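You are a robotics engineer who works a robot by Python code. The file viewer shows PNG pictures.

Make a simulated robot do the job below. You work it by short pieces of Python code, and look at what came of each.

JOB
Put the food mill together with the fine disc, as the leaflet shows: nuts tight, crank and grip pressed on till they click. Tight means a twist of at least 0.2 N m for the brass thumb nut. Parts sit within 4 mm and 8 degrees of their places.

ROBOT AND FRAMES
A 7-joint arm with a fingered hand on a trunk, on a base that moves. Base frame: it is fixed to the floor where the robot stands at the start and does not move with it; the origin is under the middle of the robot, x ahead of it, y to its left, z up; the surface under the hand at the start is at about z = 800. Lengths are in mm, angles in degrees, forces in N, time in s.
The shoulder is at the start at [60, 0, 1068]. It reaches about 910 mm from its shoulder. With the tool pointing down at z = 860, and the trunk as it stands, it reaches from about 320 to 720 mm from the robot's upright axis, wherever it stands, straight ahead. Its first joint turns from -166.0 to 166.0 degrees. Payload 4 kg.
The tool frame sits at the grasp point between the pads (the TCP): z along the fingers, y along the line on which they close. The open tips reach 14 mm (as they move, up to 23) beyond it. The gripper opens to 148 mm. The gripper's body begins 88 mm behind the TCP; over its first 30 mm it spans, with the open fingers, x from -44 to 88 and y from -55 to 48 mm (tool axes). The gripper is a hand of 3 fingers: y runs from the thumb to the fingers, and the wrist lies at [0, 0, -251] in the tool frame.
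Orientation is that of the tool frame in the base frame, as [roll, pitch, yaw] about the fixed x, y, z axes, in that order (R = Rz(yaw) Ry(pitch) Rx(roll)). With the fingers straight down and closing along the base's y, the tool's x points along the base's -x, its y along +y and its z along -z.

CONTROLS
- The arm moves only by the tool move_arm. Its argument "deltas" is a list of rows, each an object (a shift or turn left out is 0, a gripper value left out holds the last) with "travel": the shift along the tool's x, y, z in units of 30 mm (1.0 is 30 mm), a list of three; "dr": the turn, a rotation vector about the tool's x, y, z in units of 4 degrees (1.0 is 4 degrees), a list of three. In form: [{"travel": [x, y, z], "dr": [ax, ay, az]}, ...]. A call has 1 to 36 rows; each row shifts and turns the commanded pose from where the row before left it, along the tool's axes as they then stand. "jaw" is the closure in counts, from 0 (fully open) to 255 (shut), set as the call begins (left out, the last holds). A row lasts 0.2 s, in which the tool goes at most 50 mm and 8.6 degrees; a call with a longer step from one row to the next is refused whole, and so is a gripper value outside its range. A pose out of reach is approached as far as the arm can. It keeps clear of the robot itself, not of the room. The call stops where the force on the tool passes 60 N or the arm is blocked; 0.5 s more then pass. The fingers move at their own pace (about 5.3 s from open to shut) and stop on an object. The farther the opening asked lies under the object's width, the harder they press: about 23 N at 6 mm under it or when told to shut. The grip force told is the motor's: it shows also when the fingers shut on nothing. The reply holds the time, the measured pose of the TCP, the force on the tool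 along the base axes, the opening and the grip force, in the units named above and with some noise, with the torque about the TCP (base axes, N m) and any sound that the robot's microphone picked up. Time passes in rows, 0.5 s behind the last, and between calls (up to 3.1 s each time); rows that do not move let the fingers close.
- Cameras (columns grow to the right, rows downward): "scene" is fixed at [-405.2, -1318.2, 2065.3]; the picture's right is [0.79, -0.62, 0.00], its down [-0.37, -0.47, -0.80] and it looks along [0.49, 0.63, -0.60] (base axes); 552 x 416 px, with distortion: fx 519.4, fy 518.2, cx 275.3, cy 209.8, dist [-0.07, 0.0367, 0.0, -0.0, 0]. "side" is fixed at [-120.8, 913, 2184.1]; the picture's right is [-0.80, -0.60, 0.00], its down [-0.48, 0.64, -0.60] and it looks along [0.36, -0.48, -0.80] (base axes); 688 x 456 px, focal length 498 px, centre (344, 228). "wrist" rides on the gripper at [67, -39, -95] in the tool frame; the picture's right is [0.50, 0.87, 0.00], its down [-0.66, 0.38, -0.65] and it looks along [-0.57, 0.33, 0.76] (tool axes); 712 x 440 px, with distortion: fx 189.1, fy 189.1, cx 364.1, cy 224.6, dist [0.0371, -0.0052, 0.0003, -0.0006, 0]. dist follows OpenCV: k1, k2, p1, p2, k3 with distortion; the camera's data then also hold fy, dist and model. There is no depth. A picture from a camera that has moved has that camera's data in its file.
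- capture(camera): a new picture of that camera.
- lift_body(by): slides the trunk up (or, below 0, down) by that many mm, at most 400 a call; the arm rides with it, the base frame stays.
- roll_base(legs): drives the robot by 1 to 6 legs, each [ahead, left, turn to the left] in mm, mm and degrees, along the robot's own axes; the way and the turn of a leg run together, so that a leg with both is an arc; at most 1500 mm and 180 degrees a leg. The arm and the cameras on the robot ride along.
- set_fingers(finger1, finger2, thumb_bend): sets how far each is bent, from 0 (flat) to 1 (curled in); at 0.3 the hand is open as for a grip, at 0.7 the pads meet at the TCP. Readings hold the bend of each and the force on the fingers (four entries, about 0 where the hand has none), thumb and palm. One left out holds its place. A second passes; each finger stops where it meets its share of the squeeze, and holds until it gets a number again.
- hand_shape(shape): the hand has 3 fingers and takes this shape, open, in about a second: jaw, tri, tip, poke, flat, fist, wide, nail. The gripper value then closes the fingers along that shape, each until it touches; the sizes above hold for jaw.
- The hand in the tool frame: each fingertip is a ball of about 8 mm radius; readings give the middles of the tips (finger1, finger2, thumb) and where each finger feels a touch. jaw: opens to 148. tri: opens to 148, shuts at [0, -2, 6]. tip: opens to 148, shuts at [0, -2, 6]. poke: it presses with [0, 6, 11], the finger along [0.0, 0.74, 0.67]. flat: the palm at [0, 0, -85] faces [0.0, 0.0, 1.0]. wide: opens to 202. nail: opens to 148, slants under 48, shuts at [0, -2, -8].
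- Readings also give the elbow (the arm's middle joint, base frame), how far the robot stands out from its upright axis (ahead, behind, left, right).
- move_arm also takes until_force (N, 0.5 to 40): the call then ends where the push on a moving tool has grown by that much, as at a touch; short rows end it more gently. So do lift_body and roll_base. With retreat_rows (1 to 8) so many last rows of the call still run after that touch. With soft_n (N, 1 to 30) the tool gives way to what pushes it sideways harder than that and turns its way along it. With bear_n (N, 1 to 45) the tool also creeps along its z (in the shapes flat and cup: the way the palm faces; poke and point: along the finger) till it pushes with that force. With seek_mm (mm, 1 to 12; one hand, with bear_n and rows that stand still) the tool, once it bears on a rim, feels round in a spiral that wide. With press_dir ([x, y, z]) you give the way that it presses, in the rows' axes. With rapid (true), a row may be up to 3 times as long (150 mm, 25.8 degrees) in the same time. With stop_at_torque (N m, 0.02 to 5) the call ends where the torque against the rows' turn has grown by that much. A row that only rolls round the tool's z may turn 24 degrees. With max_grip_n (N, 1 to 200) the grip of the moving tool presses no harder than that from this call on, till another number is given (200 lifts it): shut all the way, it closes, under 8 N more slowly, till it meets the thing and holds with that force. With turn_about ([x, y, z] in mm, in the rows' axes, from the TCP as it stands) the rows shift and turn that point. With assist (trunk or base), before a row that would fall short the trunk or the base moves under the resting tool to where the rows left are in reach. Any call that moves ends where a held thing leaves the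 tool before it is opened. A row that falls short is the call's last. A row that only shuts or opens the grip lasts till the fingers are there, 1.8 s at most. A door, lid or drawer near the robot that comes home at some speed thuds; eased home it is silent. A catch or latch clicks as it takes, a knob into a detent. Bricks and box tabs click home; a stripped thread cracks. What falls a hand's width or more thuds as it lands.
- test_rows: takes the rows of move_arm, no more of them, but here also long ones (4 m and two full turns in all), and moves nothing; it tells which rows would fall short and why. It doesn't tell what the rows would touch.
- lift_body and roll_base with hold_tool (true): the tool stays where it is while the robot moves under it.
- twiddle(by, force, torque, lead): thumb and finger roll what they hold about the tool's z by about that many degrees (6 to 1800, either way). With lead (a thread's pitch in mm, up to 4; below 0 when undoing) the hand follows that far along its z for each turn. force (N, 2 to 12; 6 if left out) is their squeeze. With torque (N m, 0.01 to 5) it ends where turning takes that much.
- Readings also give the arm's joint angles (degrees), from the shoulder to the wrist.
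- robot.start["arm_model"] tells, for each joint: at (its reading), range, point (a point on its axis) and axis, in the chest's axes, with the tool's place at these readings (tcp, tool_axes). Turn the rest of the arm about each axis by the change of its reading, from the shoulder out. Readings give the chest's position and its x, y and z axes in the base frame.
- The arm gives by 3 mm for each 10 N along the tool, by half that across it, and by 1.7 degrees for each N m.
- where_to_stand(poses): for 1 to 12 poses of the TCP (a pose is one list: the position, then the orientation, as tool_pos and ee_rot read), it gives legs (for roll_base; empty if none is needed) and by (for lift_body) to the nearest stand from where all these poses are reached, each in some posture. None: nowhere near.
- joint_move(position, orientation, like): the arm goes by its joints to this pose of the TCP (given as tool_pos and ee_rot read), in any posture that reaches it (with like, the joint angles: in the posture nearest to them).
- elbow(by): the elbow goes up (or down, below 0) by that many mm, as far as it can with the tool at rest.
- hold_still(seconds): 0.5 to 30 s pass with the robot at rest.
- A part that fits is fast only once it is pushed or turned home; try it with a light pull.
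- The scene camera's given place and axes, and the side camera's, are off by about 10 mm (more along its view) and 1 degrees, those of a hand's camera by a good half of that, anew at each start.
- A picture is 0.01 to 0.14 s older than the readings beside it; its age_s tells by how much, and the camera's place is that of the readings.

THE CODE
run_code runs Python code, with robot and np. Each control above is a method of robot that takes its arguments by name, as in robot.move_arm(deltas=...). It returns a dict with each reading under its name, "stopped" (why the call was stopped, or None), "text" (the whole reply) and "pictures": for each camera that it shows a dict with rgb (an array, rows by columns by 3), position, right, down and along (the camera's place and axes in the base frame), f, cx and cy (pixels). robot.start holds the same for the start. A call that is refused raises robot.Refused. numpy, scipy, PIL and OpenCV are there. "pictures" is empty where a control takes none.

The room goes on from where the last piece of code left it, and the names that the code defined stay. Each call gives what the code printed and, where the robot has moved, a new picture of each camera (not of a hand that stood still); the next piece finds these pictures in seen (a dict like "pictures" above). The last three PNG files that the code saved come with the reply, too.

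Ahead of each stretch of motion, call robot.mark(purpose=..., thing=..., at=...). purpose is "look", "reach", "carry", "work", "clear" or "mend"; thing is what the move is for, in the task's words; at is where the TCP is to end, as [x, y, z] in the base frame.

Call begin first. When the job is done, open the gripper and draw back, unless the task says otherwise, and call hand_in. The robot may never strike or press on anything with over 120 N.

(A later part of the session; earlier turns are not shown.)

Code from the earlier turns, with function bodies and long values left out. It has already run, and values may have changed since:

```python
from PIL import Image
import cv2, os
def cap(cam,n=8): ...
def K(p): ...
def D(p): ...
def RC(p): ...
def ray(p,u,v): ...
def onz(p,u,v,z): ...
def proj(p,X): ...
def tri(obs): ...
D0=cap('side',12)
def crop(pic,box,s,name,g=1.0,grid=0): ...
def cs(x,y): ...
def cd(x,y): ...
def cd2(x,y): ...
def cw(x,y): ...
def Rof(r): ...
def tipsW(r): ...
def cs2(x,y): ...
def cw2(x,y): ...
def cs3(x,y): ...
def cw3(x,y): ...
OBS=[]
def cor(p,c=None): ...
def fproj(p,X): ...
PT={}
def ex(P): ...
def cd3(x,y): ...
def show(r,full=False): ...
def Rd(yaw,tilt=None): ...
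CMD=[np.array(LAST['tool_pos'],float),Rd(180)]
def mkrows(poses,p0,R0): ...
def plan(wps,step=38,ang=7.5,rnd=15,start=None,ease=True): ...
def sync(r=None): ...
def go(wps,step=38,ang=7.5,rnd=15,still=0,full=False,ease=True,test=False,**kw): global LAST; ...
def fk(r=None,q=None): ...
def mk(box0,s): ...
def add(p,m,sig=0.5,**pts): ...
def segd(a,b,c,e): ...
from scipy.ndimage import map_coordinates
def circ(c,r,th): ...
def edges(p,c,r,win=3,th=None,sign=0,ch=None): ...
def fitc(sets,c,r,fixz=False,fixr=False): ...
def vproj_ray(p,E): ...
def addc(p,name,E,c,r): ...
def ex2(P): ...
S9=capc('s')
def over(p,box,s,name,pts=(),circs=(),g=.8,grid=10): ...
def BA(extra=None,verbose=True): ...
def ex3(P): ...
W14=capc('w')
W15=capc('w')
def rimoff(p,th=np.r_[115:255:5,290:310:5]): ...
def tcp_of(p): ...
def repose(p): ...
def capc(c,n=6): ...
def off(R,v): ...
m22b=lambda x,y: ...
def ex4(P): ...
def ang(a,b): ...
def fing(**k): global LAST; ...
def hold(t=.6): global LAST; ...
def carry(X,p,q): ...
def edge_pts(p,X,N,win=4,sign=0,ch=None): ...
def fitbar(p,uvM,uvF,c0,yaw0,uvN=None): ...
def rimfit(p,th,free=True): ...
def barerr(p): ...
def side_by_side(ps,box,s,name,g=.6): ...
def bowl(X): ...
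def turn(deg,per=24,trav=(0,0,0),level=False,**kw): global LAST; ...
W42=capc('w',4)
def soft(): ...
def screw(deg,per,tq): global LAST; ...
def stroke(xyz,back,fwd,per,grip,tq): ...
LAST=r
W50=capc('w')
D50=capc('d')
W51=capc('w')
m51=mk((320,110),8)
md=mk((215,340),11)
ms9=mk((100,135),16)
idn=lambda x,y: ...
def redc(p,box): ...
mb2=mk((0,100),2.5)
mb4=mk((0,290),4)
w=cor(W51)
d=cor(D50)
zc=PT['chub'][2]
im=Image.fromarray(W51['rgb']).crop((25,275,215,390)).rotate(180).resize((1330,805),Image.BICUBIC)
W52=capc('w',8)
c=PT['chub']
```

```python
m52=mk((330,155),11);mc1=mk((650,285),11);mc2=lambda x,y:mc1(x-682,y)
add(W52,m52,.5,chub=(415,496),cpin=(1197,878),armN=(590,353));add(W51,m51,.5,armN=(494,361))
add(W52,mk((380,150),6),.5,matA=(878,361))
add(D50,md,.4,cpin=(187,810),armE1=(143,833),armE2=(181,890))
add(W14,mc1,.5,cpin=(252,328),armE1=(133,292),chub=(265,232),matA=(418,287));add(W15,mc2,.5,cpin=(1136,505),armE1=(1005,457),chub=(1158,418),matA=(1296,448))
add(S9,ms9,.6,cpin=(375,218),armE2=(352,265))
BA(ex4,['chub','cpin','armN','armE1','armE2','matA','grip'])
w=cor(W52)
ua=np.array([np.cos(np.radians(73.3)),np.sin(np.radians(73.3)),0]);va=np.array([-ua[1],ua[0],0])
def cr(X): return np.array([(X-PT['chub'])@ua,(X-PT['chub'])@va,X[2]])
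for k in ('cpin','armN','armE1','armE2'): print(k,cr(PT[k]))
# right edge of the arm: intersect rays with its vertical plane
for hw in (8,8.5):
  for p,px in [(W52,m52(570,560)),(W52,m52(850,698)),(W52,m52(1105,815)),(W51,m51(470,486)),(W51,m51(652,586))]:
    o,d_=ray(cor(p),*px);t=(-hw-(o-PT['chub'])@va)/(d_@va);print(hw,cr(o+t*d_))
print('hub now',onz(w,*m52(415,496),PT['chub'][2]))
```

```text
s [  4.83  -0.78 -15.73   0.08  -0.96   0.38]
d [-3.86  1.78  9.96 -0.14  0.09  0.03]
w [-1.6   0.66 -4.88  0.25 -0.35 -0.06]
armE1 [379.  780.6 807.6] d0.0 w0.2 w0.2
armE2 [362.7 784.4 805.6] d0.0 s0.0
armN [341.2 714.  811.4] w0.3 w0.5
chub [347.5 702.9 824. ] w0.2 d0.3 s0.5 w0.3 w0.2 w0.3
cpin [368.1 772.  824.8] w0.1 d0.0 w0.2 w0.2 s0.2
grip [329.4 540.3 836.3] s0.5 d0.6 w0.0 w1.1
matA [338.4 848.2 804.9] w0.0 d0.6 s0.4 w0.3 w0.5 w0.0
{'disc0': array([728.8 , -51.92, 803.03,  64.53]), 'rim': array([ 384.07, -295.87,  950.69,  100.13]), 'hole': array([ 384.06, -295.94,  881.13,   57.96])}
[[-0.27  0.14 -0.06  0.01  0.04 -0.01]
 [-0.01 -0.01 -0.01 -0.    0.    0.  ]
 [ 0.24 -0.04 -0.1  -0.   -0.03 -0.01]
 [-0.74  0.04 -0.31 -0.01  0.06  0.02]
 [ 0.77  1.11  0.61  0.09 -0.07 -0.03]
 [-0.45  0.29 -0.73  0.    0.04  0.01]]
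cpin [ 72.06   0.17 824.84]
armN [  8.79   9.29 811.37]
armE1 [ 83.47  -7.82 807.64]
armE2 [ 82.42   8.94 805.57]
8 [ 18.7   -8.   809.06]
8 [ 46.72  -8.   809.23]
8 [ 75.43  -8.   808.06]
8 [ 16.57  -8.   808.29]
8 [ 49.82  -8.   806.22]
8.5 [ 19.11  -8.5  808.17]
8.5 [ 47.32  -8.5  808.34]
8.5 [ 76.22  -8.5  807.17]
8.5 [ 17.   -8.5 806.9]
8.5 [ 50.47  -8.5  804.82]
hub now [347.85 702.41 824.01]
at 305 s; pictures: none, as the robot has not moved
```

```python
soft()
Rg=Rd(163.3,2.5*va)
r=go([([348.1,703.2,838],Rg),[347.8,702.4,823.5]],step=8,rnd=3,until_force=2.5)
ok=not r['stopped'] and max(r['finger forces'])<.5 and r['tool_pos'][2]<825.3
W53=capc('w',4)
if ok:
    r=go([],still=4,jaw=255,max_grip_n=6)
    r=go([],still=2,jaw=255,max_grip_n=16,full=True)
W54=capc('w',4)
side_by_side([W53,W54],(335,170,460,280),6,'a.png',g=.8)
```

```text
stopped=None; clock=305.9; tool_pos=[348.7, 701.8, 823.5]; ee_rot=[-177.6, -0.1, 163.4]; ft_force=[-0.2, 0.3, -0.5]; ft_torque=[-0.01, 0.03, 0.0]; opening=32.5; grasp_force=0.0; finger forces=[0.1, 0.0, 0.0, 0.1, 0.0, 0.1]
  extra joints allow a turn about the tool's z of [210.0, -200.0]
stopped=None; clock=307.4; tool_pos=[348.8, 701.6, 823.3]; ee_rot=[-177.6, -0.1, 163.3]; ft_force=[-0.6, 0.2, 0.3]; ft_torque=[-0.07, 0.01, 0.01]; opening=17.8; grasp_force=5.7; finger forces=[5.9, 5.7, 0.1, 0.0, 6.0, 0.0]
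  extra mean force [0.01, 0.16, 0.0]
  extra touch [[10.7, 7.1, 5.1], [-10.0, 5.9, 4.8], [0.6, -10.6, 5.7]]
  extra joints allow a turn about the tool's z of [210.0, -200.0]
stopped=None; clock=308.1; tool_pos=[348.8, 701.7, 823.4]; ee_rot=[-177.6, -0.1, 163.3]; ft_force=[0.1, -0.8, -0.3]; ft_torque=[-0.05, 0.02, 0.02]; opening=18.9; grasp_force=15.8; finger forces=[14.3, 14.5, 0.0, 0.0, 13.8, 0.0]; fingertips=[[14.7, 9.0, 6.6], [-14.4, 8.8, 4.8], [-0.4, -15.4, 4.9]]; joint angles=[-58.2, 60.0, 18.0, 79.2, -21.7, 46.7, 10.5]; elbow=[314.5, 465.4, 1277.5]; robot x, y, heading=[102.5, 195.0, 0.4]; chest position=[104.8, 194.4, 1143.4]; trunk travel left (down, up)=[-579.0, 11.0]; bend=[0.65, 0.66, 0.65]
  extra mean force [-0.26, 0.22, -0.4]
  extra touch [[11.1, 7.5, 3.5], [-10.2, 5.7, 4.2], [0.7, -9.8, 4.8]]
  extra joints allow a turn about the tool's z of [210.0, -200.0]
at 308 s; pictures: scene, wrist, side, a.png
```

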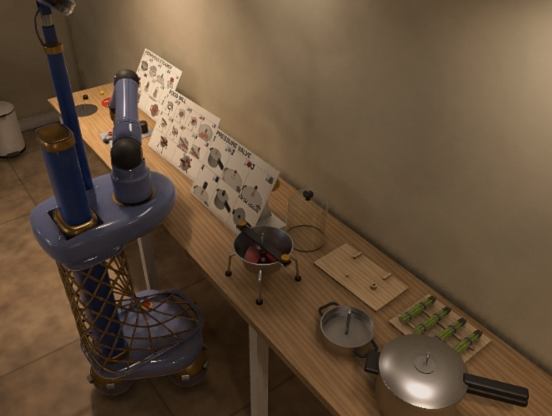

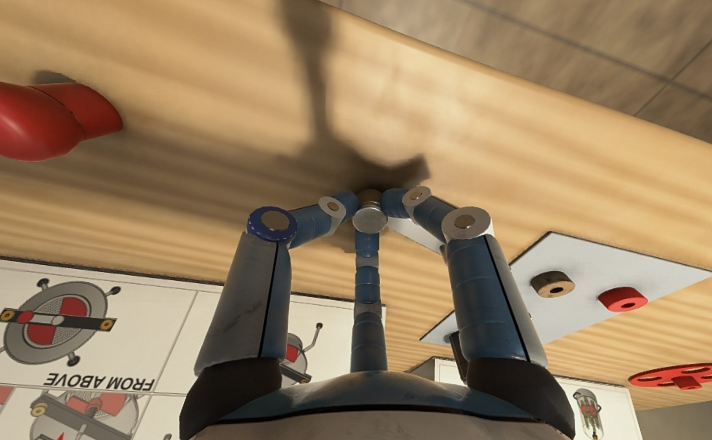

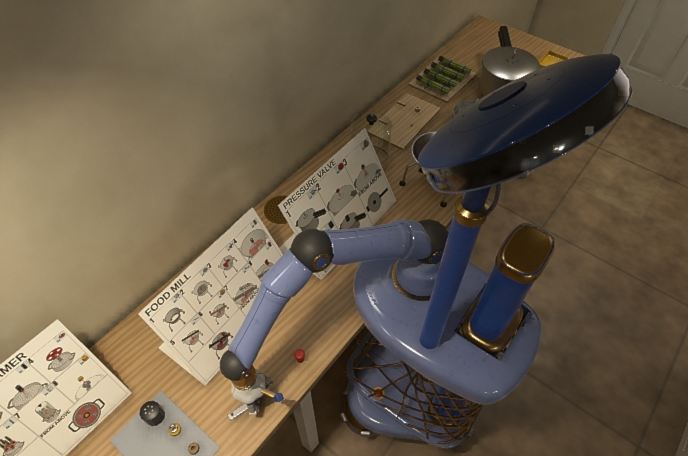

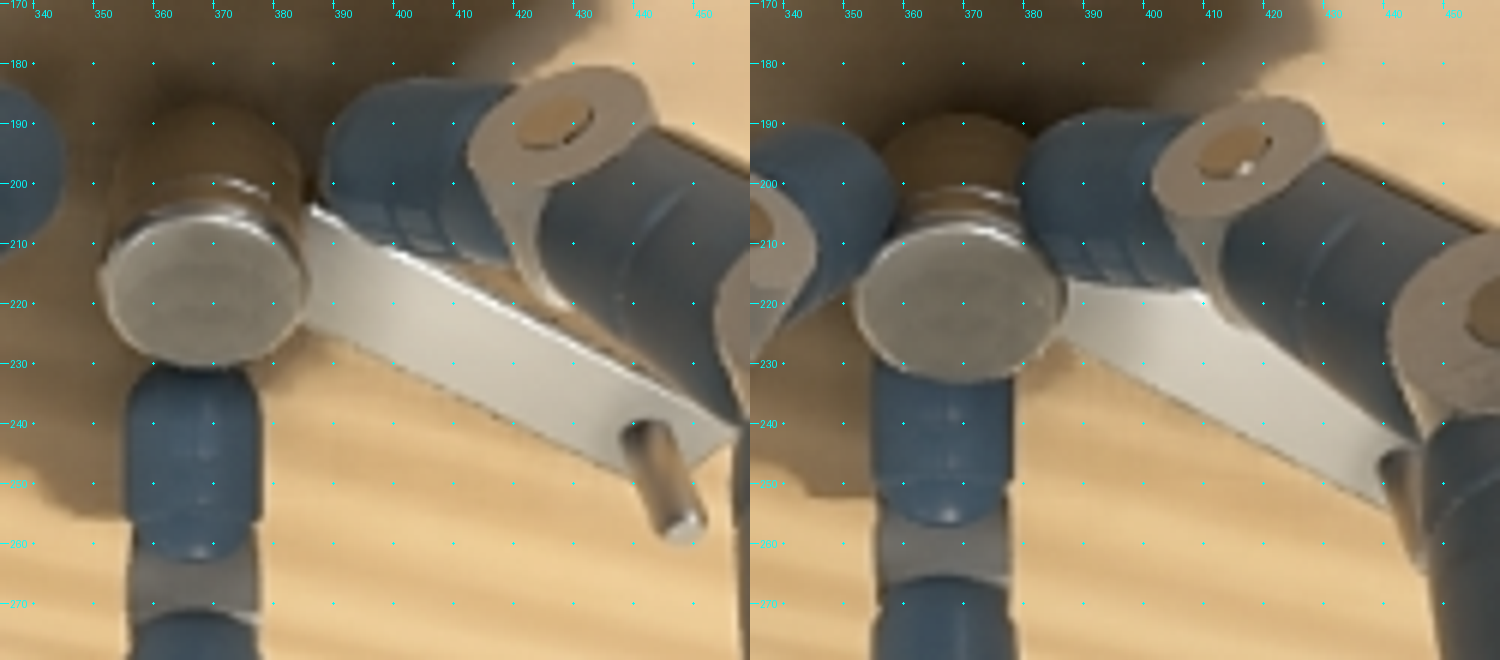

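```python
m53=mk((335,170),6);m54=lambda x,y:m53(x-750,y)
add(W53,m53,.5,chub=(204,290),cpin=(684,529),cbase=(644,437),armE2=(738,432))
robot.mark(purpose='carry',thing='crank',at=[384.5,-295,1000])
soft()
r=go([(CMD[0]+[0,0,35],Rd(163.3))],step=9)
W55=capc('w');D55=capc('d',8)
side_by_side([W54,W55],(335,170,460,280),6,'a.png',g=.8)
over(D55,(215,360,280,430),14,'b.png',[carry(PT[k],W53,W55) for k in('chub','cpin','armE1','armE2')],g=.9)
w=cor(W53)
for k,px in dict(chub=(204,290),cpin=(684,529),armE2=(738,432)).items(): print(k,(proj(w,PT[k])-[335,170]+.5)*6,px)
OBS[:]=[o for o in OBS if o[1]!='cbase']
```

```text
stopped=None; clock=309.6; tool_pos=[348.3, 703.2, 858.6]; ee_rot=[-179.9, -0.1, 163.3]; ft_force=[-0.4, -0.1, -1.2]; ft_torque=[0.0, 0.01, 0.01]; opening=18.9; grasp_force=16.2; finger forces=[14.8, 14.7, 0.0, 0.0, 14.1, 0.0]
  extra touch [[10.9, 7.0, 4.0], [-10.4, 5.8, 3.9], [1.3, -9.5, 5.1]]
  extra joints allow a turn about the tool's z of [210.0, -210.0]
chub [206.06 291.4 ] (204, 290)
cpin [684.95 525.88] (684, 529)
armE2 [743.59 411.2 ] (738, 432)
at 310 s; pictures: scene, wrist, side, a.png, b.png
```

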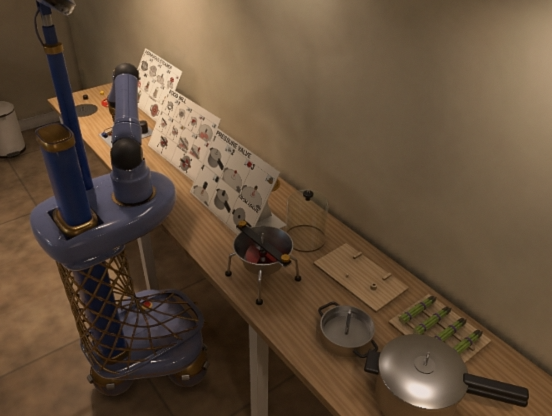

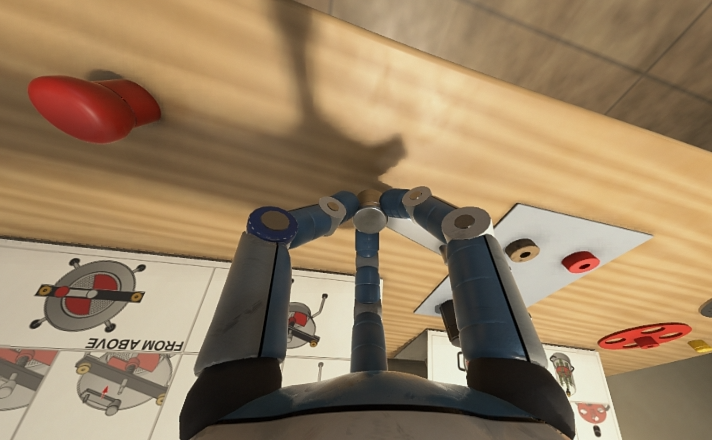

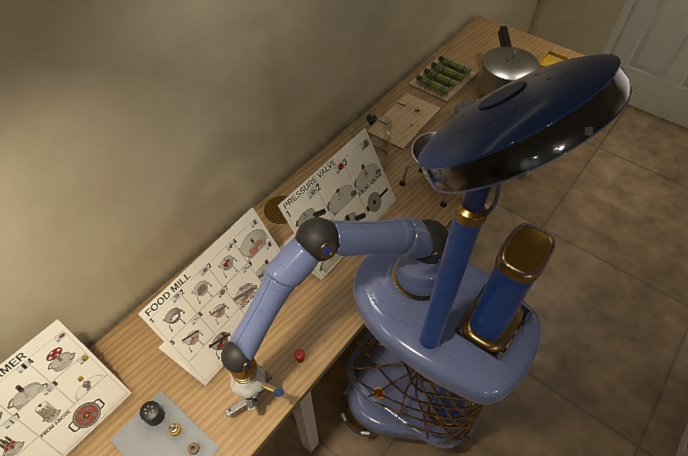

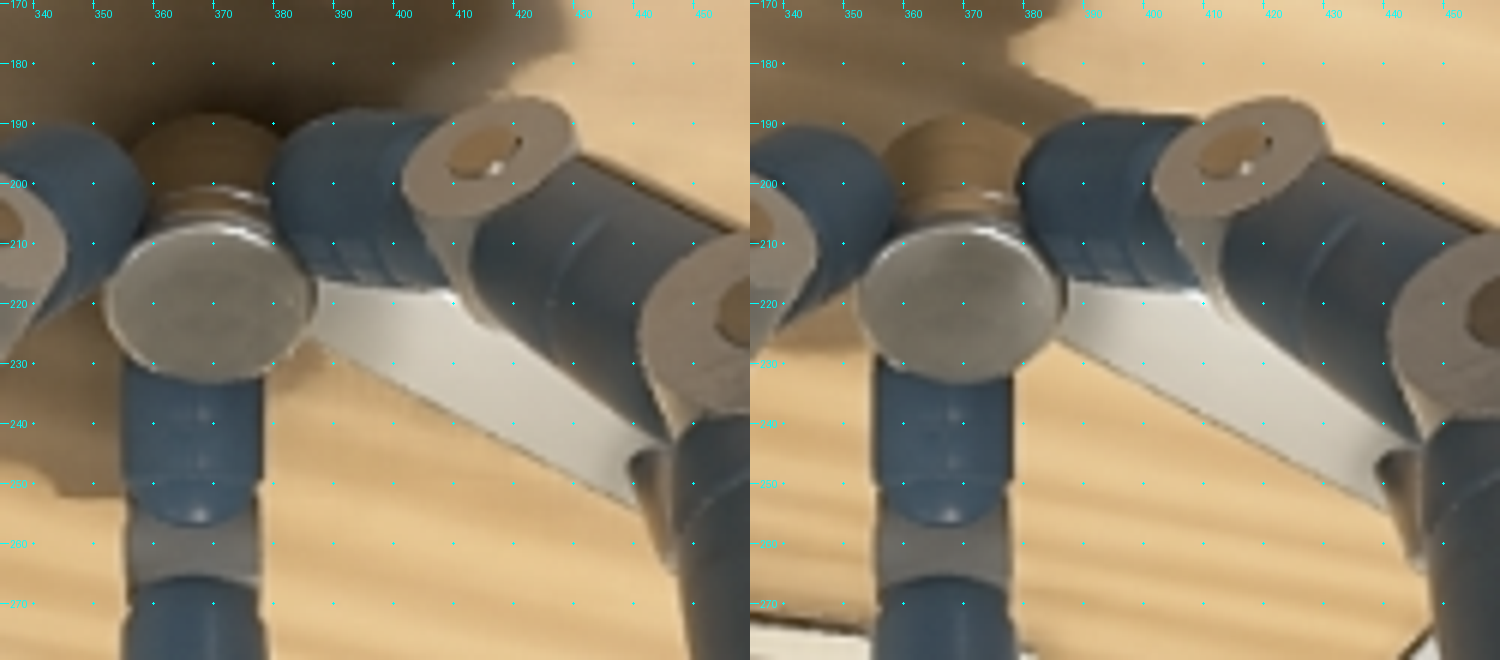

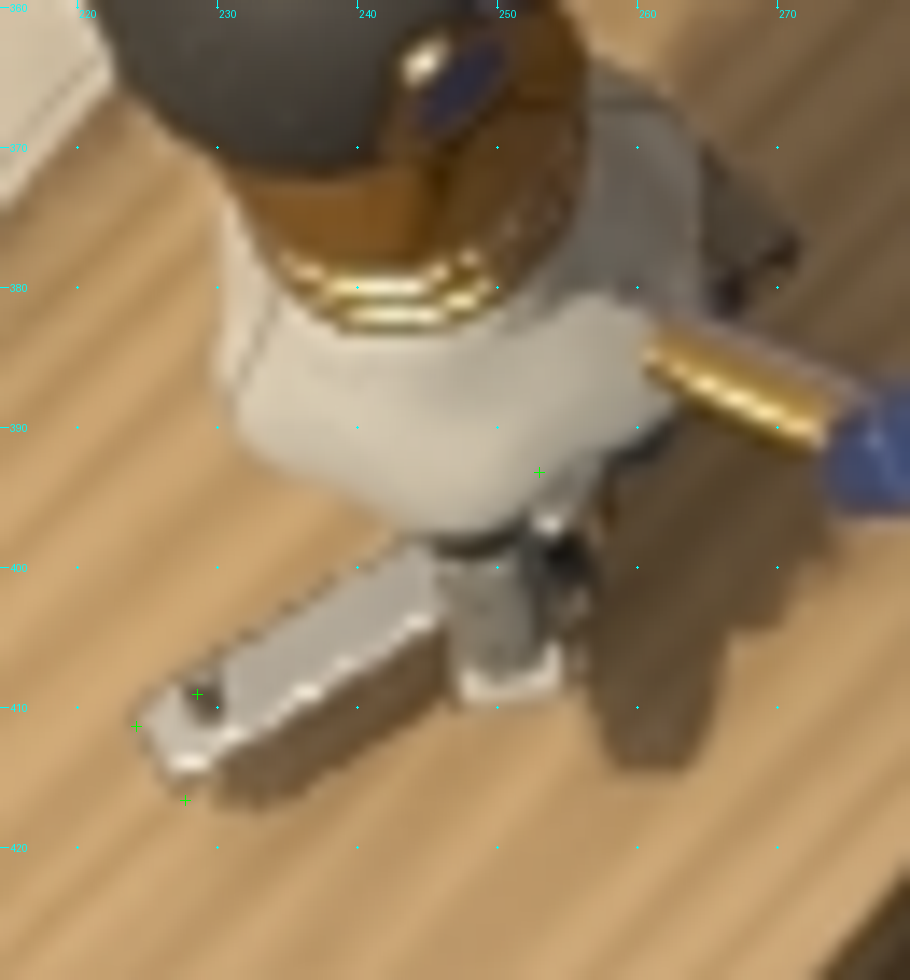

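```python
wp=[([365,640,1060],Rd(166)),([445,370,1090],Rd(171)),([452,30,1090],Rd(178)),([388,-280,1088],Rd(183.4)),[383.8,-295.5,1043]]
poses=plan(wp,42,7.5,30);print(len(poses))
t_=robot.test_rows(deltas=mkrows(poses,*CMD))['text'];print(t_)
if 'every row' in t_ and len(poses)<=36:
    r=go(wp,step=42,rnd=30,full=True)
    W56=capc('w');S56=capc('s',8);D56=capc('d',8)
    over(W56,(335,150,460,280),8,'a.png',[[384.5,-295,993.5]],g=.7)
    over(S56,(225,185,305,275),12,'b.png',[carry(PT[k],W53,W56) for k in('chub','cpin','armE1','armE2')],g=.7)
```

```text
31
every row is in reach
fingertips at the last pose, as now bent (base frame): [[368.0, -287.0, 1035.0], [397.0, -287.0, 1036.0], [384.0, -310.0, 1036.0]]
stopped=None; clock=317.0; tool_pos=[383.7, -293.5, 1041.2]; ee_rot=[179.9, -0.1, -176.8]; ft_force=[0.5, -0.7, -1.6]; ft_torque=[-0.03, 0.0, -0.03]; opening=18.6; grasp_force=15.4; finger forces=[16.1, 14.9, 0.0, 0.0, 14.1, 0.1]; fingertips=[[14.2, 8.5, 4.7], [-14.4, 8.8, 4.8], [-0.4, -15.4, 4.9]]; joint angles=[52.9, 37.4, -20.8, 78.8, 13.6, 66.4, -168.0]; elbow=[292.5, 5.6, 1389.9]; robot x, y, heading=[102.5, 195.0, 0.4]; chest position=[104.8, 194.0, 1143.1]; trunk travel left (down, up)=[-579.0, 11.0]; bend=[0.65, 0.66, 0.65]
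  extra touch [[11.4, 6.6, 3.6], [-9.7, 5.4, 4.3], [0.8, -9.3, 5.1]]
  extra joints allow a turn about the tool's z of [360.0, -10.0]
at 317 s; pictures: scene, wrist, side, a.png, b.png
```

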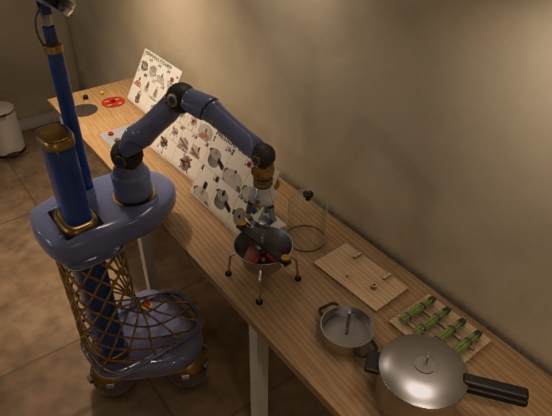

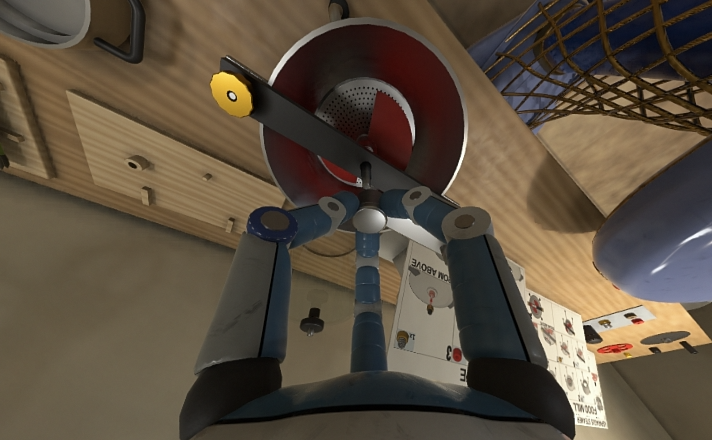

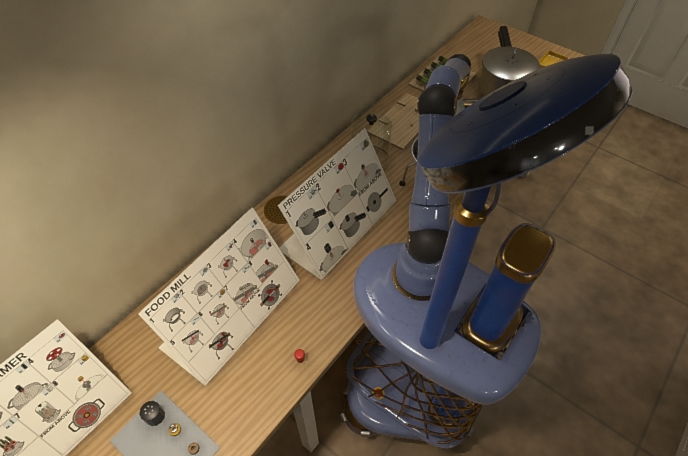

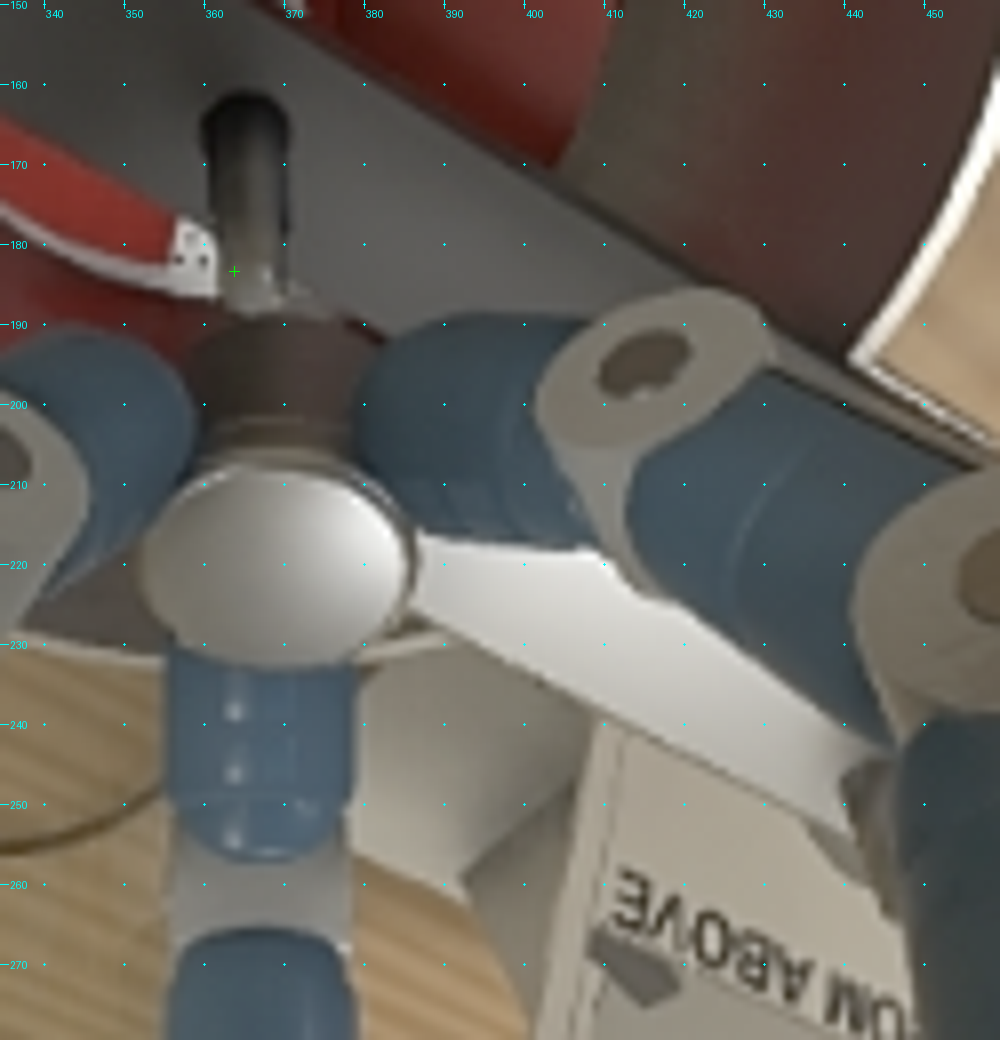

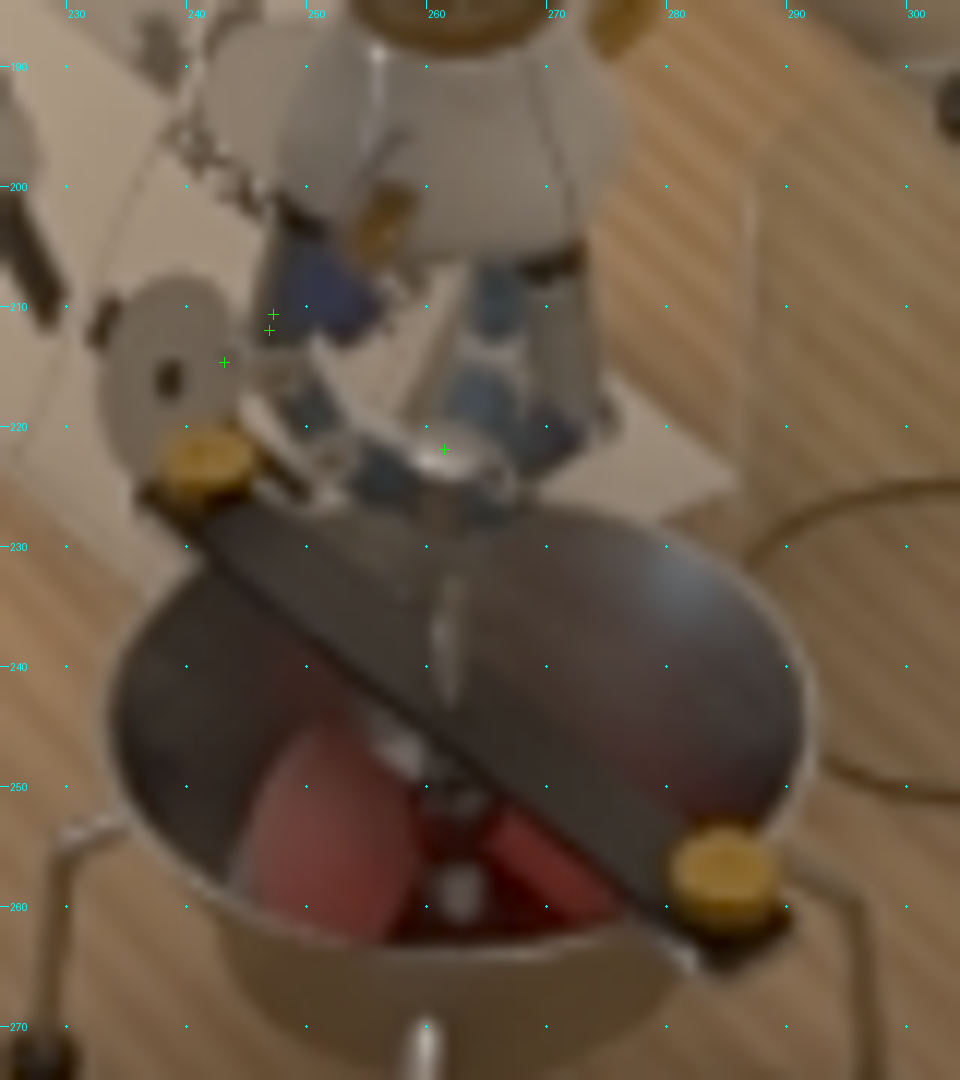

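```python
m56=mk((335,150),8);w=cor(W56)
crop(W56,(350,155,385,200),22,'b.png',.6,5)
rf=rimfit(W56,np.r_[115:250:4,295:312:4]);print(rf[:3])
zt=W56['t'][2]+.8
sh=onz(w,*m56(252,291),993.5);ht=onz(w,*m56(277,564),zt);print('shaft',sh,'hole',onz(w,*m56(245,133),958.7),'hubtop',ht)
for h in (20,22,24): print(h,onz(w,*m56(280,308),zt-h)+11.5*np.array([np.cos(np.radians(33)),np.sin(np.radians(33)),0]))
print('nutR',onz(w,232,96,971.7))
```

```text
(array([ 384.93, -294.53,  950.53]), 0.07, 33)
shaft [ 385.43 -292.12  993.5 ] hole [ 383.57 -293.76  958.7 ] hubtop [ 383.34 -291.9  1042.  ]
20 [ 381.98 -292.17 1022.  ]
22 [ 382.9  -291.46 1020.  ]
24 [ 383.82 -290.76 1018.  ]
nutR [ 388.28 -406.43  971.7 ]
at 317 s; pictures: b.png
```

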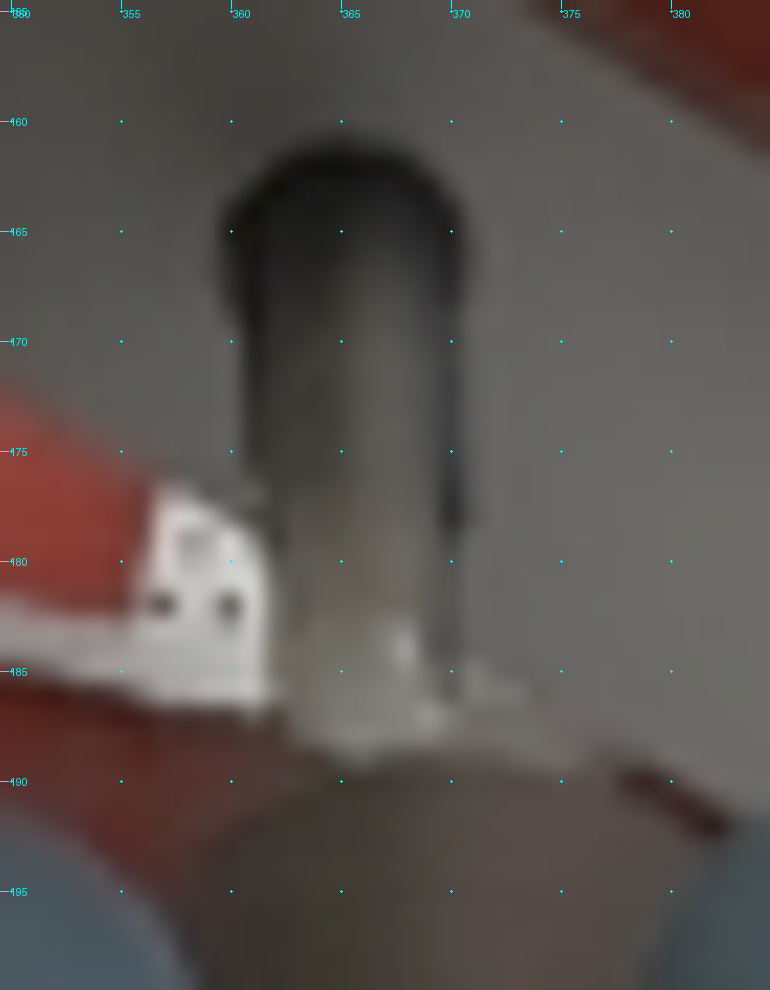

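```python
print(CMD[0]);CMD[0]=(CMD[0]+LAST['tool_pos'])/2
tg=np.array([386.0,-294.0])
r=go([[*tg,1021],[*tg,996]],step=3,rnd=0,ease=False,until_force=3,full=True)
W57=capc('w',4)
side_by_side([W56,W57],(335,160,460,280),6,'a.png',g=.7)
```

```text
[ 383.8 -295.5 1043. ]
stopped=stopped in row 16: the force on the tool changed by as much as was asked; the commanded pose now lies on the row's line, as far along as the tool got; clock=320.6; tool_pos=[385.0, -296.3, 1000.8]; ee_rot=[-180.0, -0.2, -176.8]; ft_force=[-2.4, -1.1, -2.2]; ft_torque=[-0.15, 0.04, 0.01]; opening=18.7; grasp_force=16.0; finger forces=[16.3, 13.3, 0.1, 0.0, 15.1, 0.0]; fingertips=[[14.2, 8.5, 4.7], [-14.2, 9.3, 5.0], [-0.4, -15.4, 4.9]]; joint angles=[55.7, 39.7, -15.7, 81.3, 11.3, 60.6, -166.3]; elbow=[290.3, -10.2, 1380.2]; robot x, y, heading=[102.5, 195.0, 0.4]; chest position=[102.5, 192.9, 1144.0]; trunk travel left (down, up)=[-578.0, 12.0]; bend=[0.65, 0.66, 0.65]
  extra touch [[11.7, 6.6, 4.2], [-9.6, 6.4, 4.0], [2.1, -10.5, 5.7]]
  extra joints allow a turn about the tool's z of [360.0, -50.0]
  extra heard snap
  extra stopped in row 16 the force on the tool changed by as much as was asked; the commanded pose now lies on the row's line, as far along as the tool got
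at 321 s; pictures: scene, wrist, side, a.png
```

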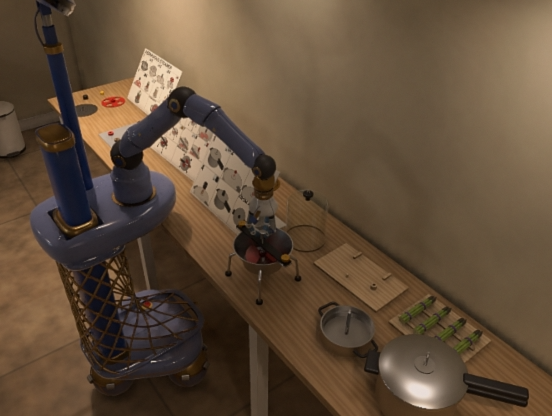

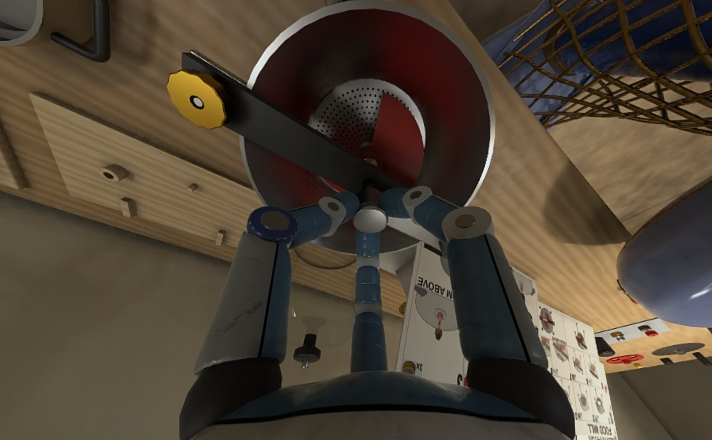

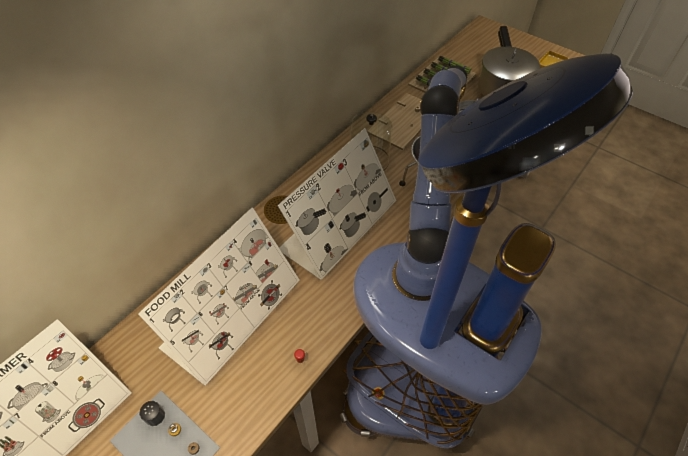

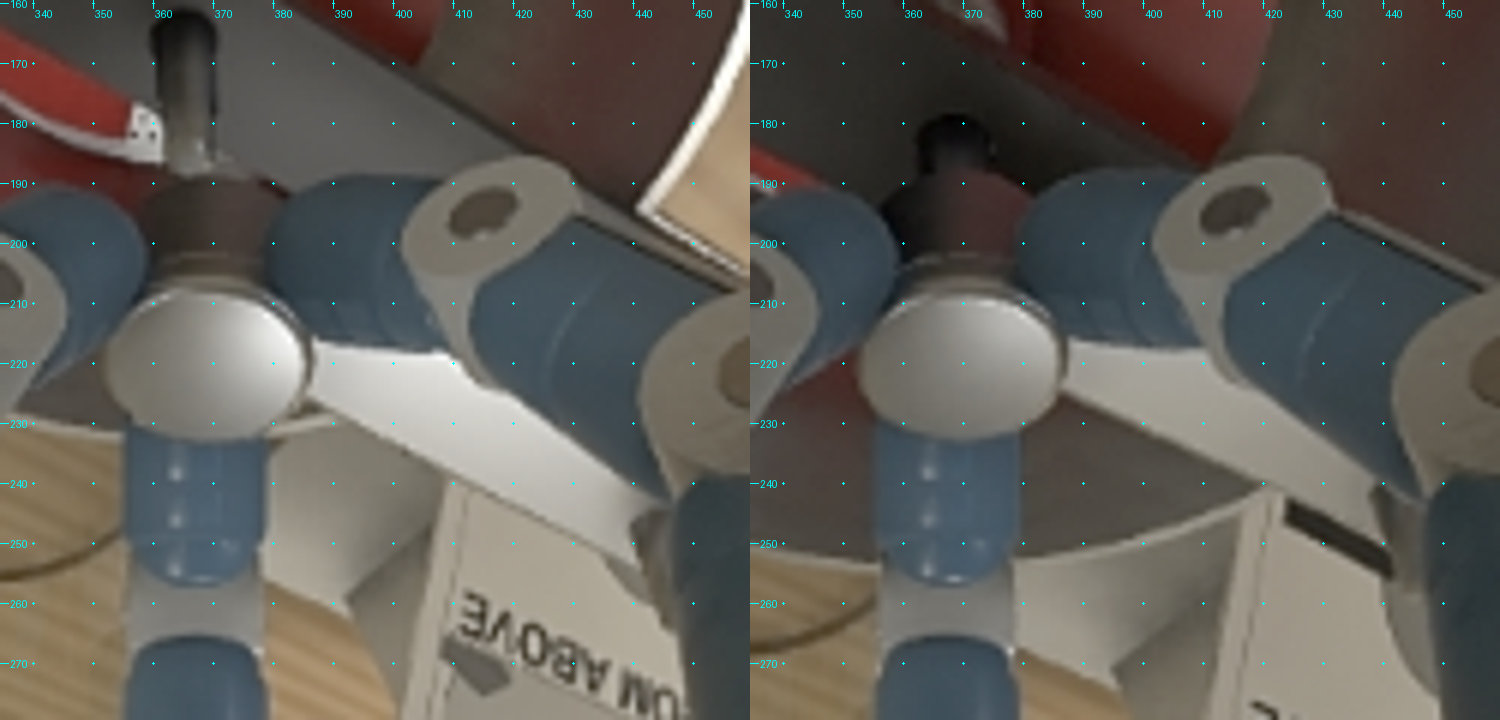

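```python
robot.mark(purpose='work',thing='crank',at=[385,-295.5,999])
c=CMD[0].copy()
r=go([c+[-.3,.8,-5]],step=1.2,ease=False,until_force=10)
W58=capc('w',4)
c=np.array(r['tool_pos']);CMD[0]=c.copy() if r['stopped'] else CMD[0]
r=go([[c[0],c[1],1003.5]],step=1.2,ease=False,still=2,until_force=max(3.0,r['ft_force'][2]+4.5))
W59=capc('w',4)
side_by_side([W57,W58,W59],(320,80,440,250),4.2,'a.png',g=.6)
```

```text
stopped=None; clock=321.9; tool_pos=[385.4, -295.4, 999.1]; ee_rot=[-179.8, -0.1, -176.9]; ft_force=[-0.1, -4.2, 6.9]; ft_torque=[-0.13, 0.02, -0.02]; opening=18.8; grasp_force=15.9; finger forces=[16.2, 13.7, 0.0, 0.1, 17.9, 0.0]
  extra touch [[11.1, 6.5, 4.5], [-10.6, 6.3, 4.3], [0.7, -9.5, 5.5]]
  extra joints allow a turn about the tool's z of [360.0, -50.0]
stopped=None; clock=323.9; tool_pos=[385.0, -293.8, 1001.0]; ee_rot=[179.9, -0.2, -176.8]; ft_force=[-0.8, -4.3, -6.2]; ft_torque=[-0.16, 0.0, 0.01]; opening=18.8; grasp_force=15.7; finger forces=[16.1, 13.6, 0.0, 0.0, 15.9, 0.0]
  extra mean force [-0.63, -3.8, -6.18]
  extra touch [[11.1, 7.2, 4.6], [-9.7, 7.9, 4.3], [1.0, -10.7, 5.2]]
  extra joints allow a turn about the tool's z of [360.0, -50.0]
at 324 s; pictures: scene, wrist, side, a.png
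```

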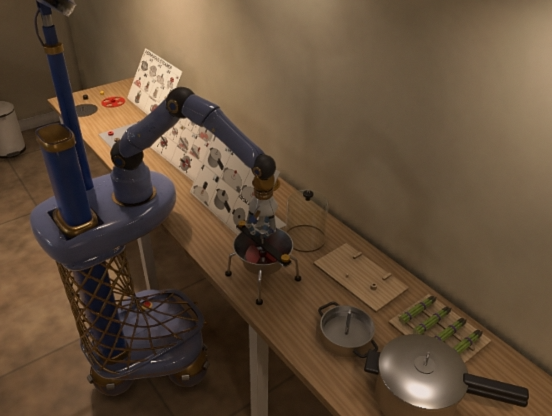

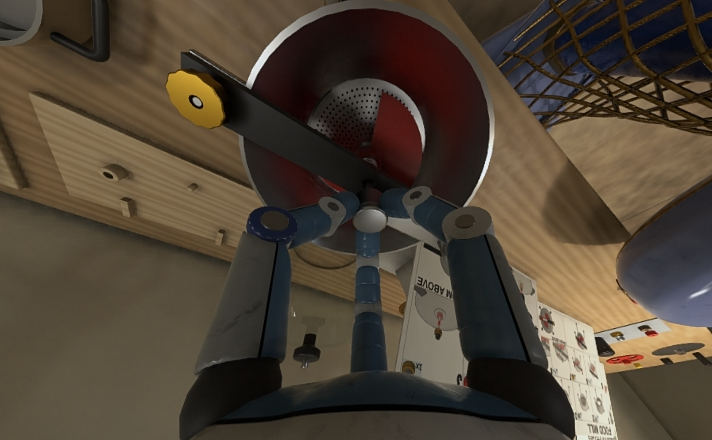

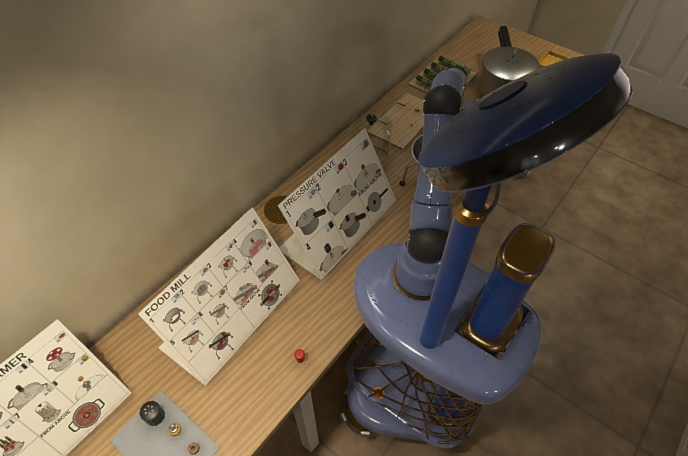

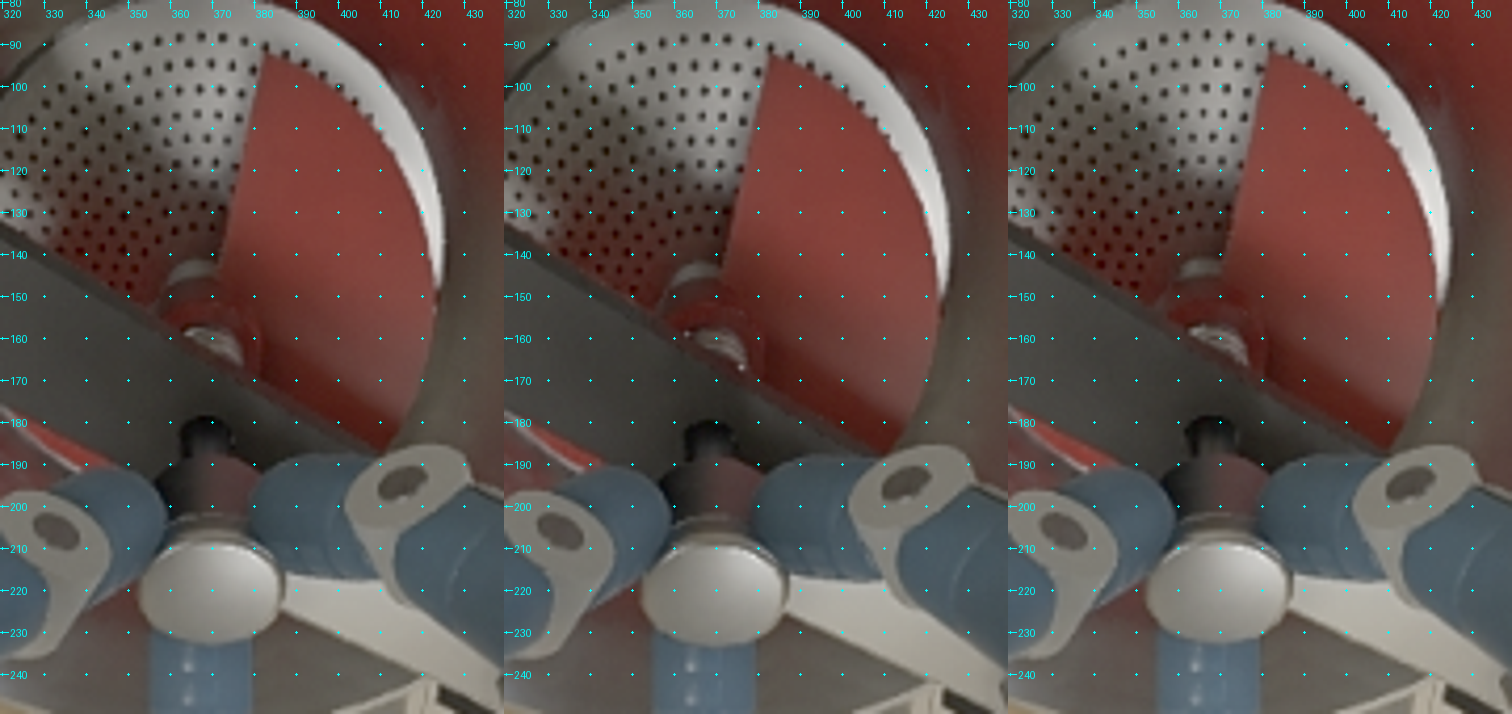

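```python
robot.mark(purpose='clear',thing='crank',at=[386,-290,1075])
r=go([CMD[0]+[0,0,-3]],still=2,jaw=186)
sync()
r=go([([385,-294.5,1030],Rd(183)),([386,-290,1075],Rd(170))],step=24,full=True)
W60=capc('w');S60=capc('s',8)
crop(W60,(330,130,480,230),9,'a.png',.7,10)
crop(S60,(225,200,305,285),12,'b.png',.7,10)
# grip profile by silhouettes
def redmask(p):
    a=p['f32'];return (a[...,0]/(a[...,1]+1))
gc=PT['grip'][:2]
views=[(cor(p),cv2.morphologyEx((redmask(p)>1.75).astype(np.uint8),cv2.MORPH_CLOSE,np.ones((9,9)))) for p in (W51,W52,W55,W14,W15,W42,W50)]
for z in range(802,848,3):
    out=[]
    for q,m in views:
        best=0
        for rr in np.arange(2,18,.25):
            uv=proj(q,circ([*gc,z],rr,np.linspace(0,6.28,48)))
            if map_coordinates(m.astype(float),[uv[:,1],uv[:,0]],order=1,mode='nearest').mean()>.8: best=rr
        out.append(float(best))
    print(z,out)
over(W55,(15,55,175,155),8,'c.png',[[*gc,z] for z in (801,832,843)],[[*gc,801,11],[*gc,833,14.5],[*gc,843,10]],g=.7)
```

```text
stopped=None; clock=325.1; tool_pos=[385.5, -292.4, 1001.1]; ee_rot=[179.8, -0.1, -176.7]; ft_force=[0.6, -0.2, -0.1]; ft_torque=[0.01, 0.0, -0.04]; opening=39.4; grasp_force=0.1; finger forces=[0.1, 0.0, 0.1, 0.0, 0.0, 0.1]
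  extra mean force [-0.35, -0.85, -0.16]
  extra joints allow a turn about the tool's z of [360.0, -50.0]
stopped=None; clock=326.7; tool_pos=[386.4, -290.7, 1076.0]; ee_rot=[-180.0, 0.1, 170.0]; ft_force=[-0.4, -0.3, 0.4]; ft_torque=[0.02, 0.03, 0.01]; opening=40.0; grasp_force=0.0; finger forces=[0.0, 0.0, 0.0, 0.0, 0.0, 0.0]; fingertips=[[23.6, 13.7, 6.0], [-23.3, 14.1, 5.7], [0.2, -27.9, 6.2]]; joint angles=[55.9, 34.5, -15.4, 76.3, 9.2, 70.3, -151.2]; elbow=[279.5, 6.9, 1399.8]; robot x, y, heading=[102.6, 195.0, 0.4]; chest position=[103.8, 193.8, 1143.6]; trunk travel left (down, up)=[-578.0, 12.0]; bend=[0.59, 0.59, 0.59]
  extra joints allow a turn about the tool's z of [350.0, -30.0]
802 [11.5, 11.75, 11.75, 4.75, 10.0, 8.75, 12.0]
805 [12.25, 12.25, 12.5, 10.5, 11.5, 11.0, 12.25]
808 [12.25, 12.25, 12.5, 11.5, 11.5, 11.25, 12.5]
811 [12.5, 12.25, 12.5, 11.25, 11.0, 11.0, 13.0]
814 [12.75, 12.25, 12.5, 11.25, 11.5, 11.0, 13.5]
817 [13.0, 12.25, 12.75, 11.5, 11.25, 10.0, 13.75]
820 [13.5, 13.0, 13.25, 11.75, 11.5, 10.5, 14.0]
823 [14.25, 13.75, 13.75, 11.75, 11.75, 11.25, 14.25]
826 [14.75, 14.25, 14.5, 12.25, 13.25, 12.75, 14.5]
829 [15.25, 15.25, 15.5, 13.5, 14.5, 13.75, 14.75]
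832 [15.5, 15.75, 16.0, 14.75, 15.0, 14.25, 15.0]
835 [15.5, 15.75, 16.0, 15.25, 15.5, 14.25, 15.0]
838 [15.0, 15.5, 15.5, 15.5, 15.5, 14.5, 14.5]
841 [13.25, 13.25, 13.5, 15.0, 13.75, 13.5, 14.25]
844 [11.0, 9.5, 10.0, 12.5, 6.5, 9.25, 13.75]
847 [8.25, 3.75, 6.0, 3.75, 0.0, 0.0, 13.0]
at 327 s; pictures: scene, wrist, side, a.png, b.png, c.png
```

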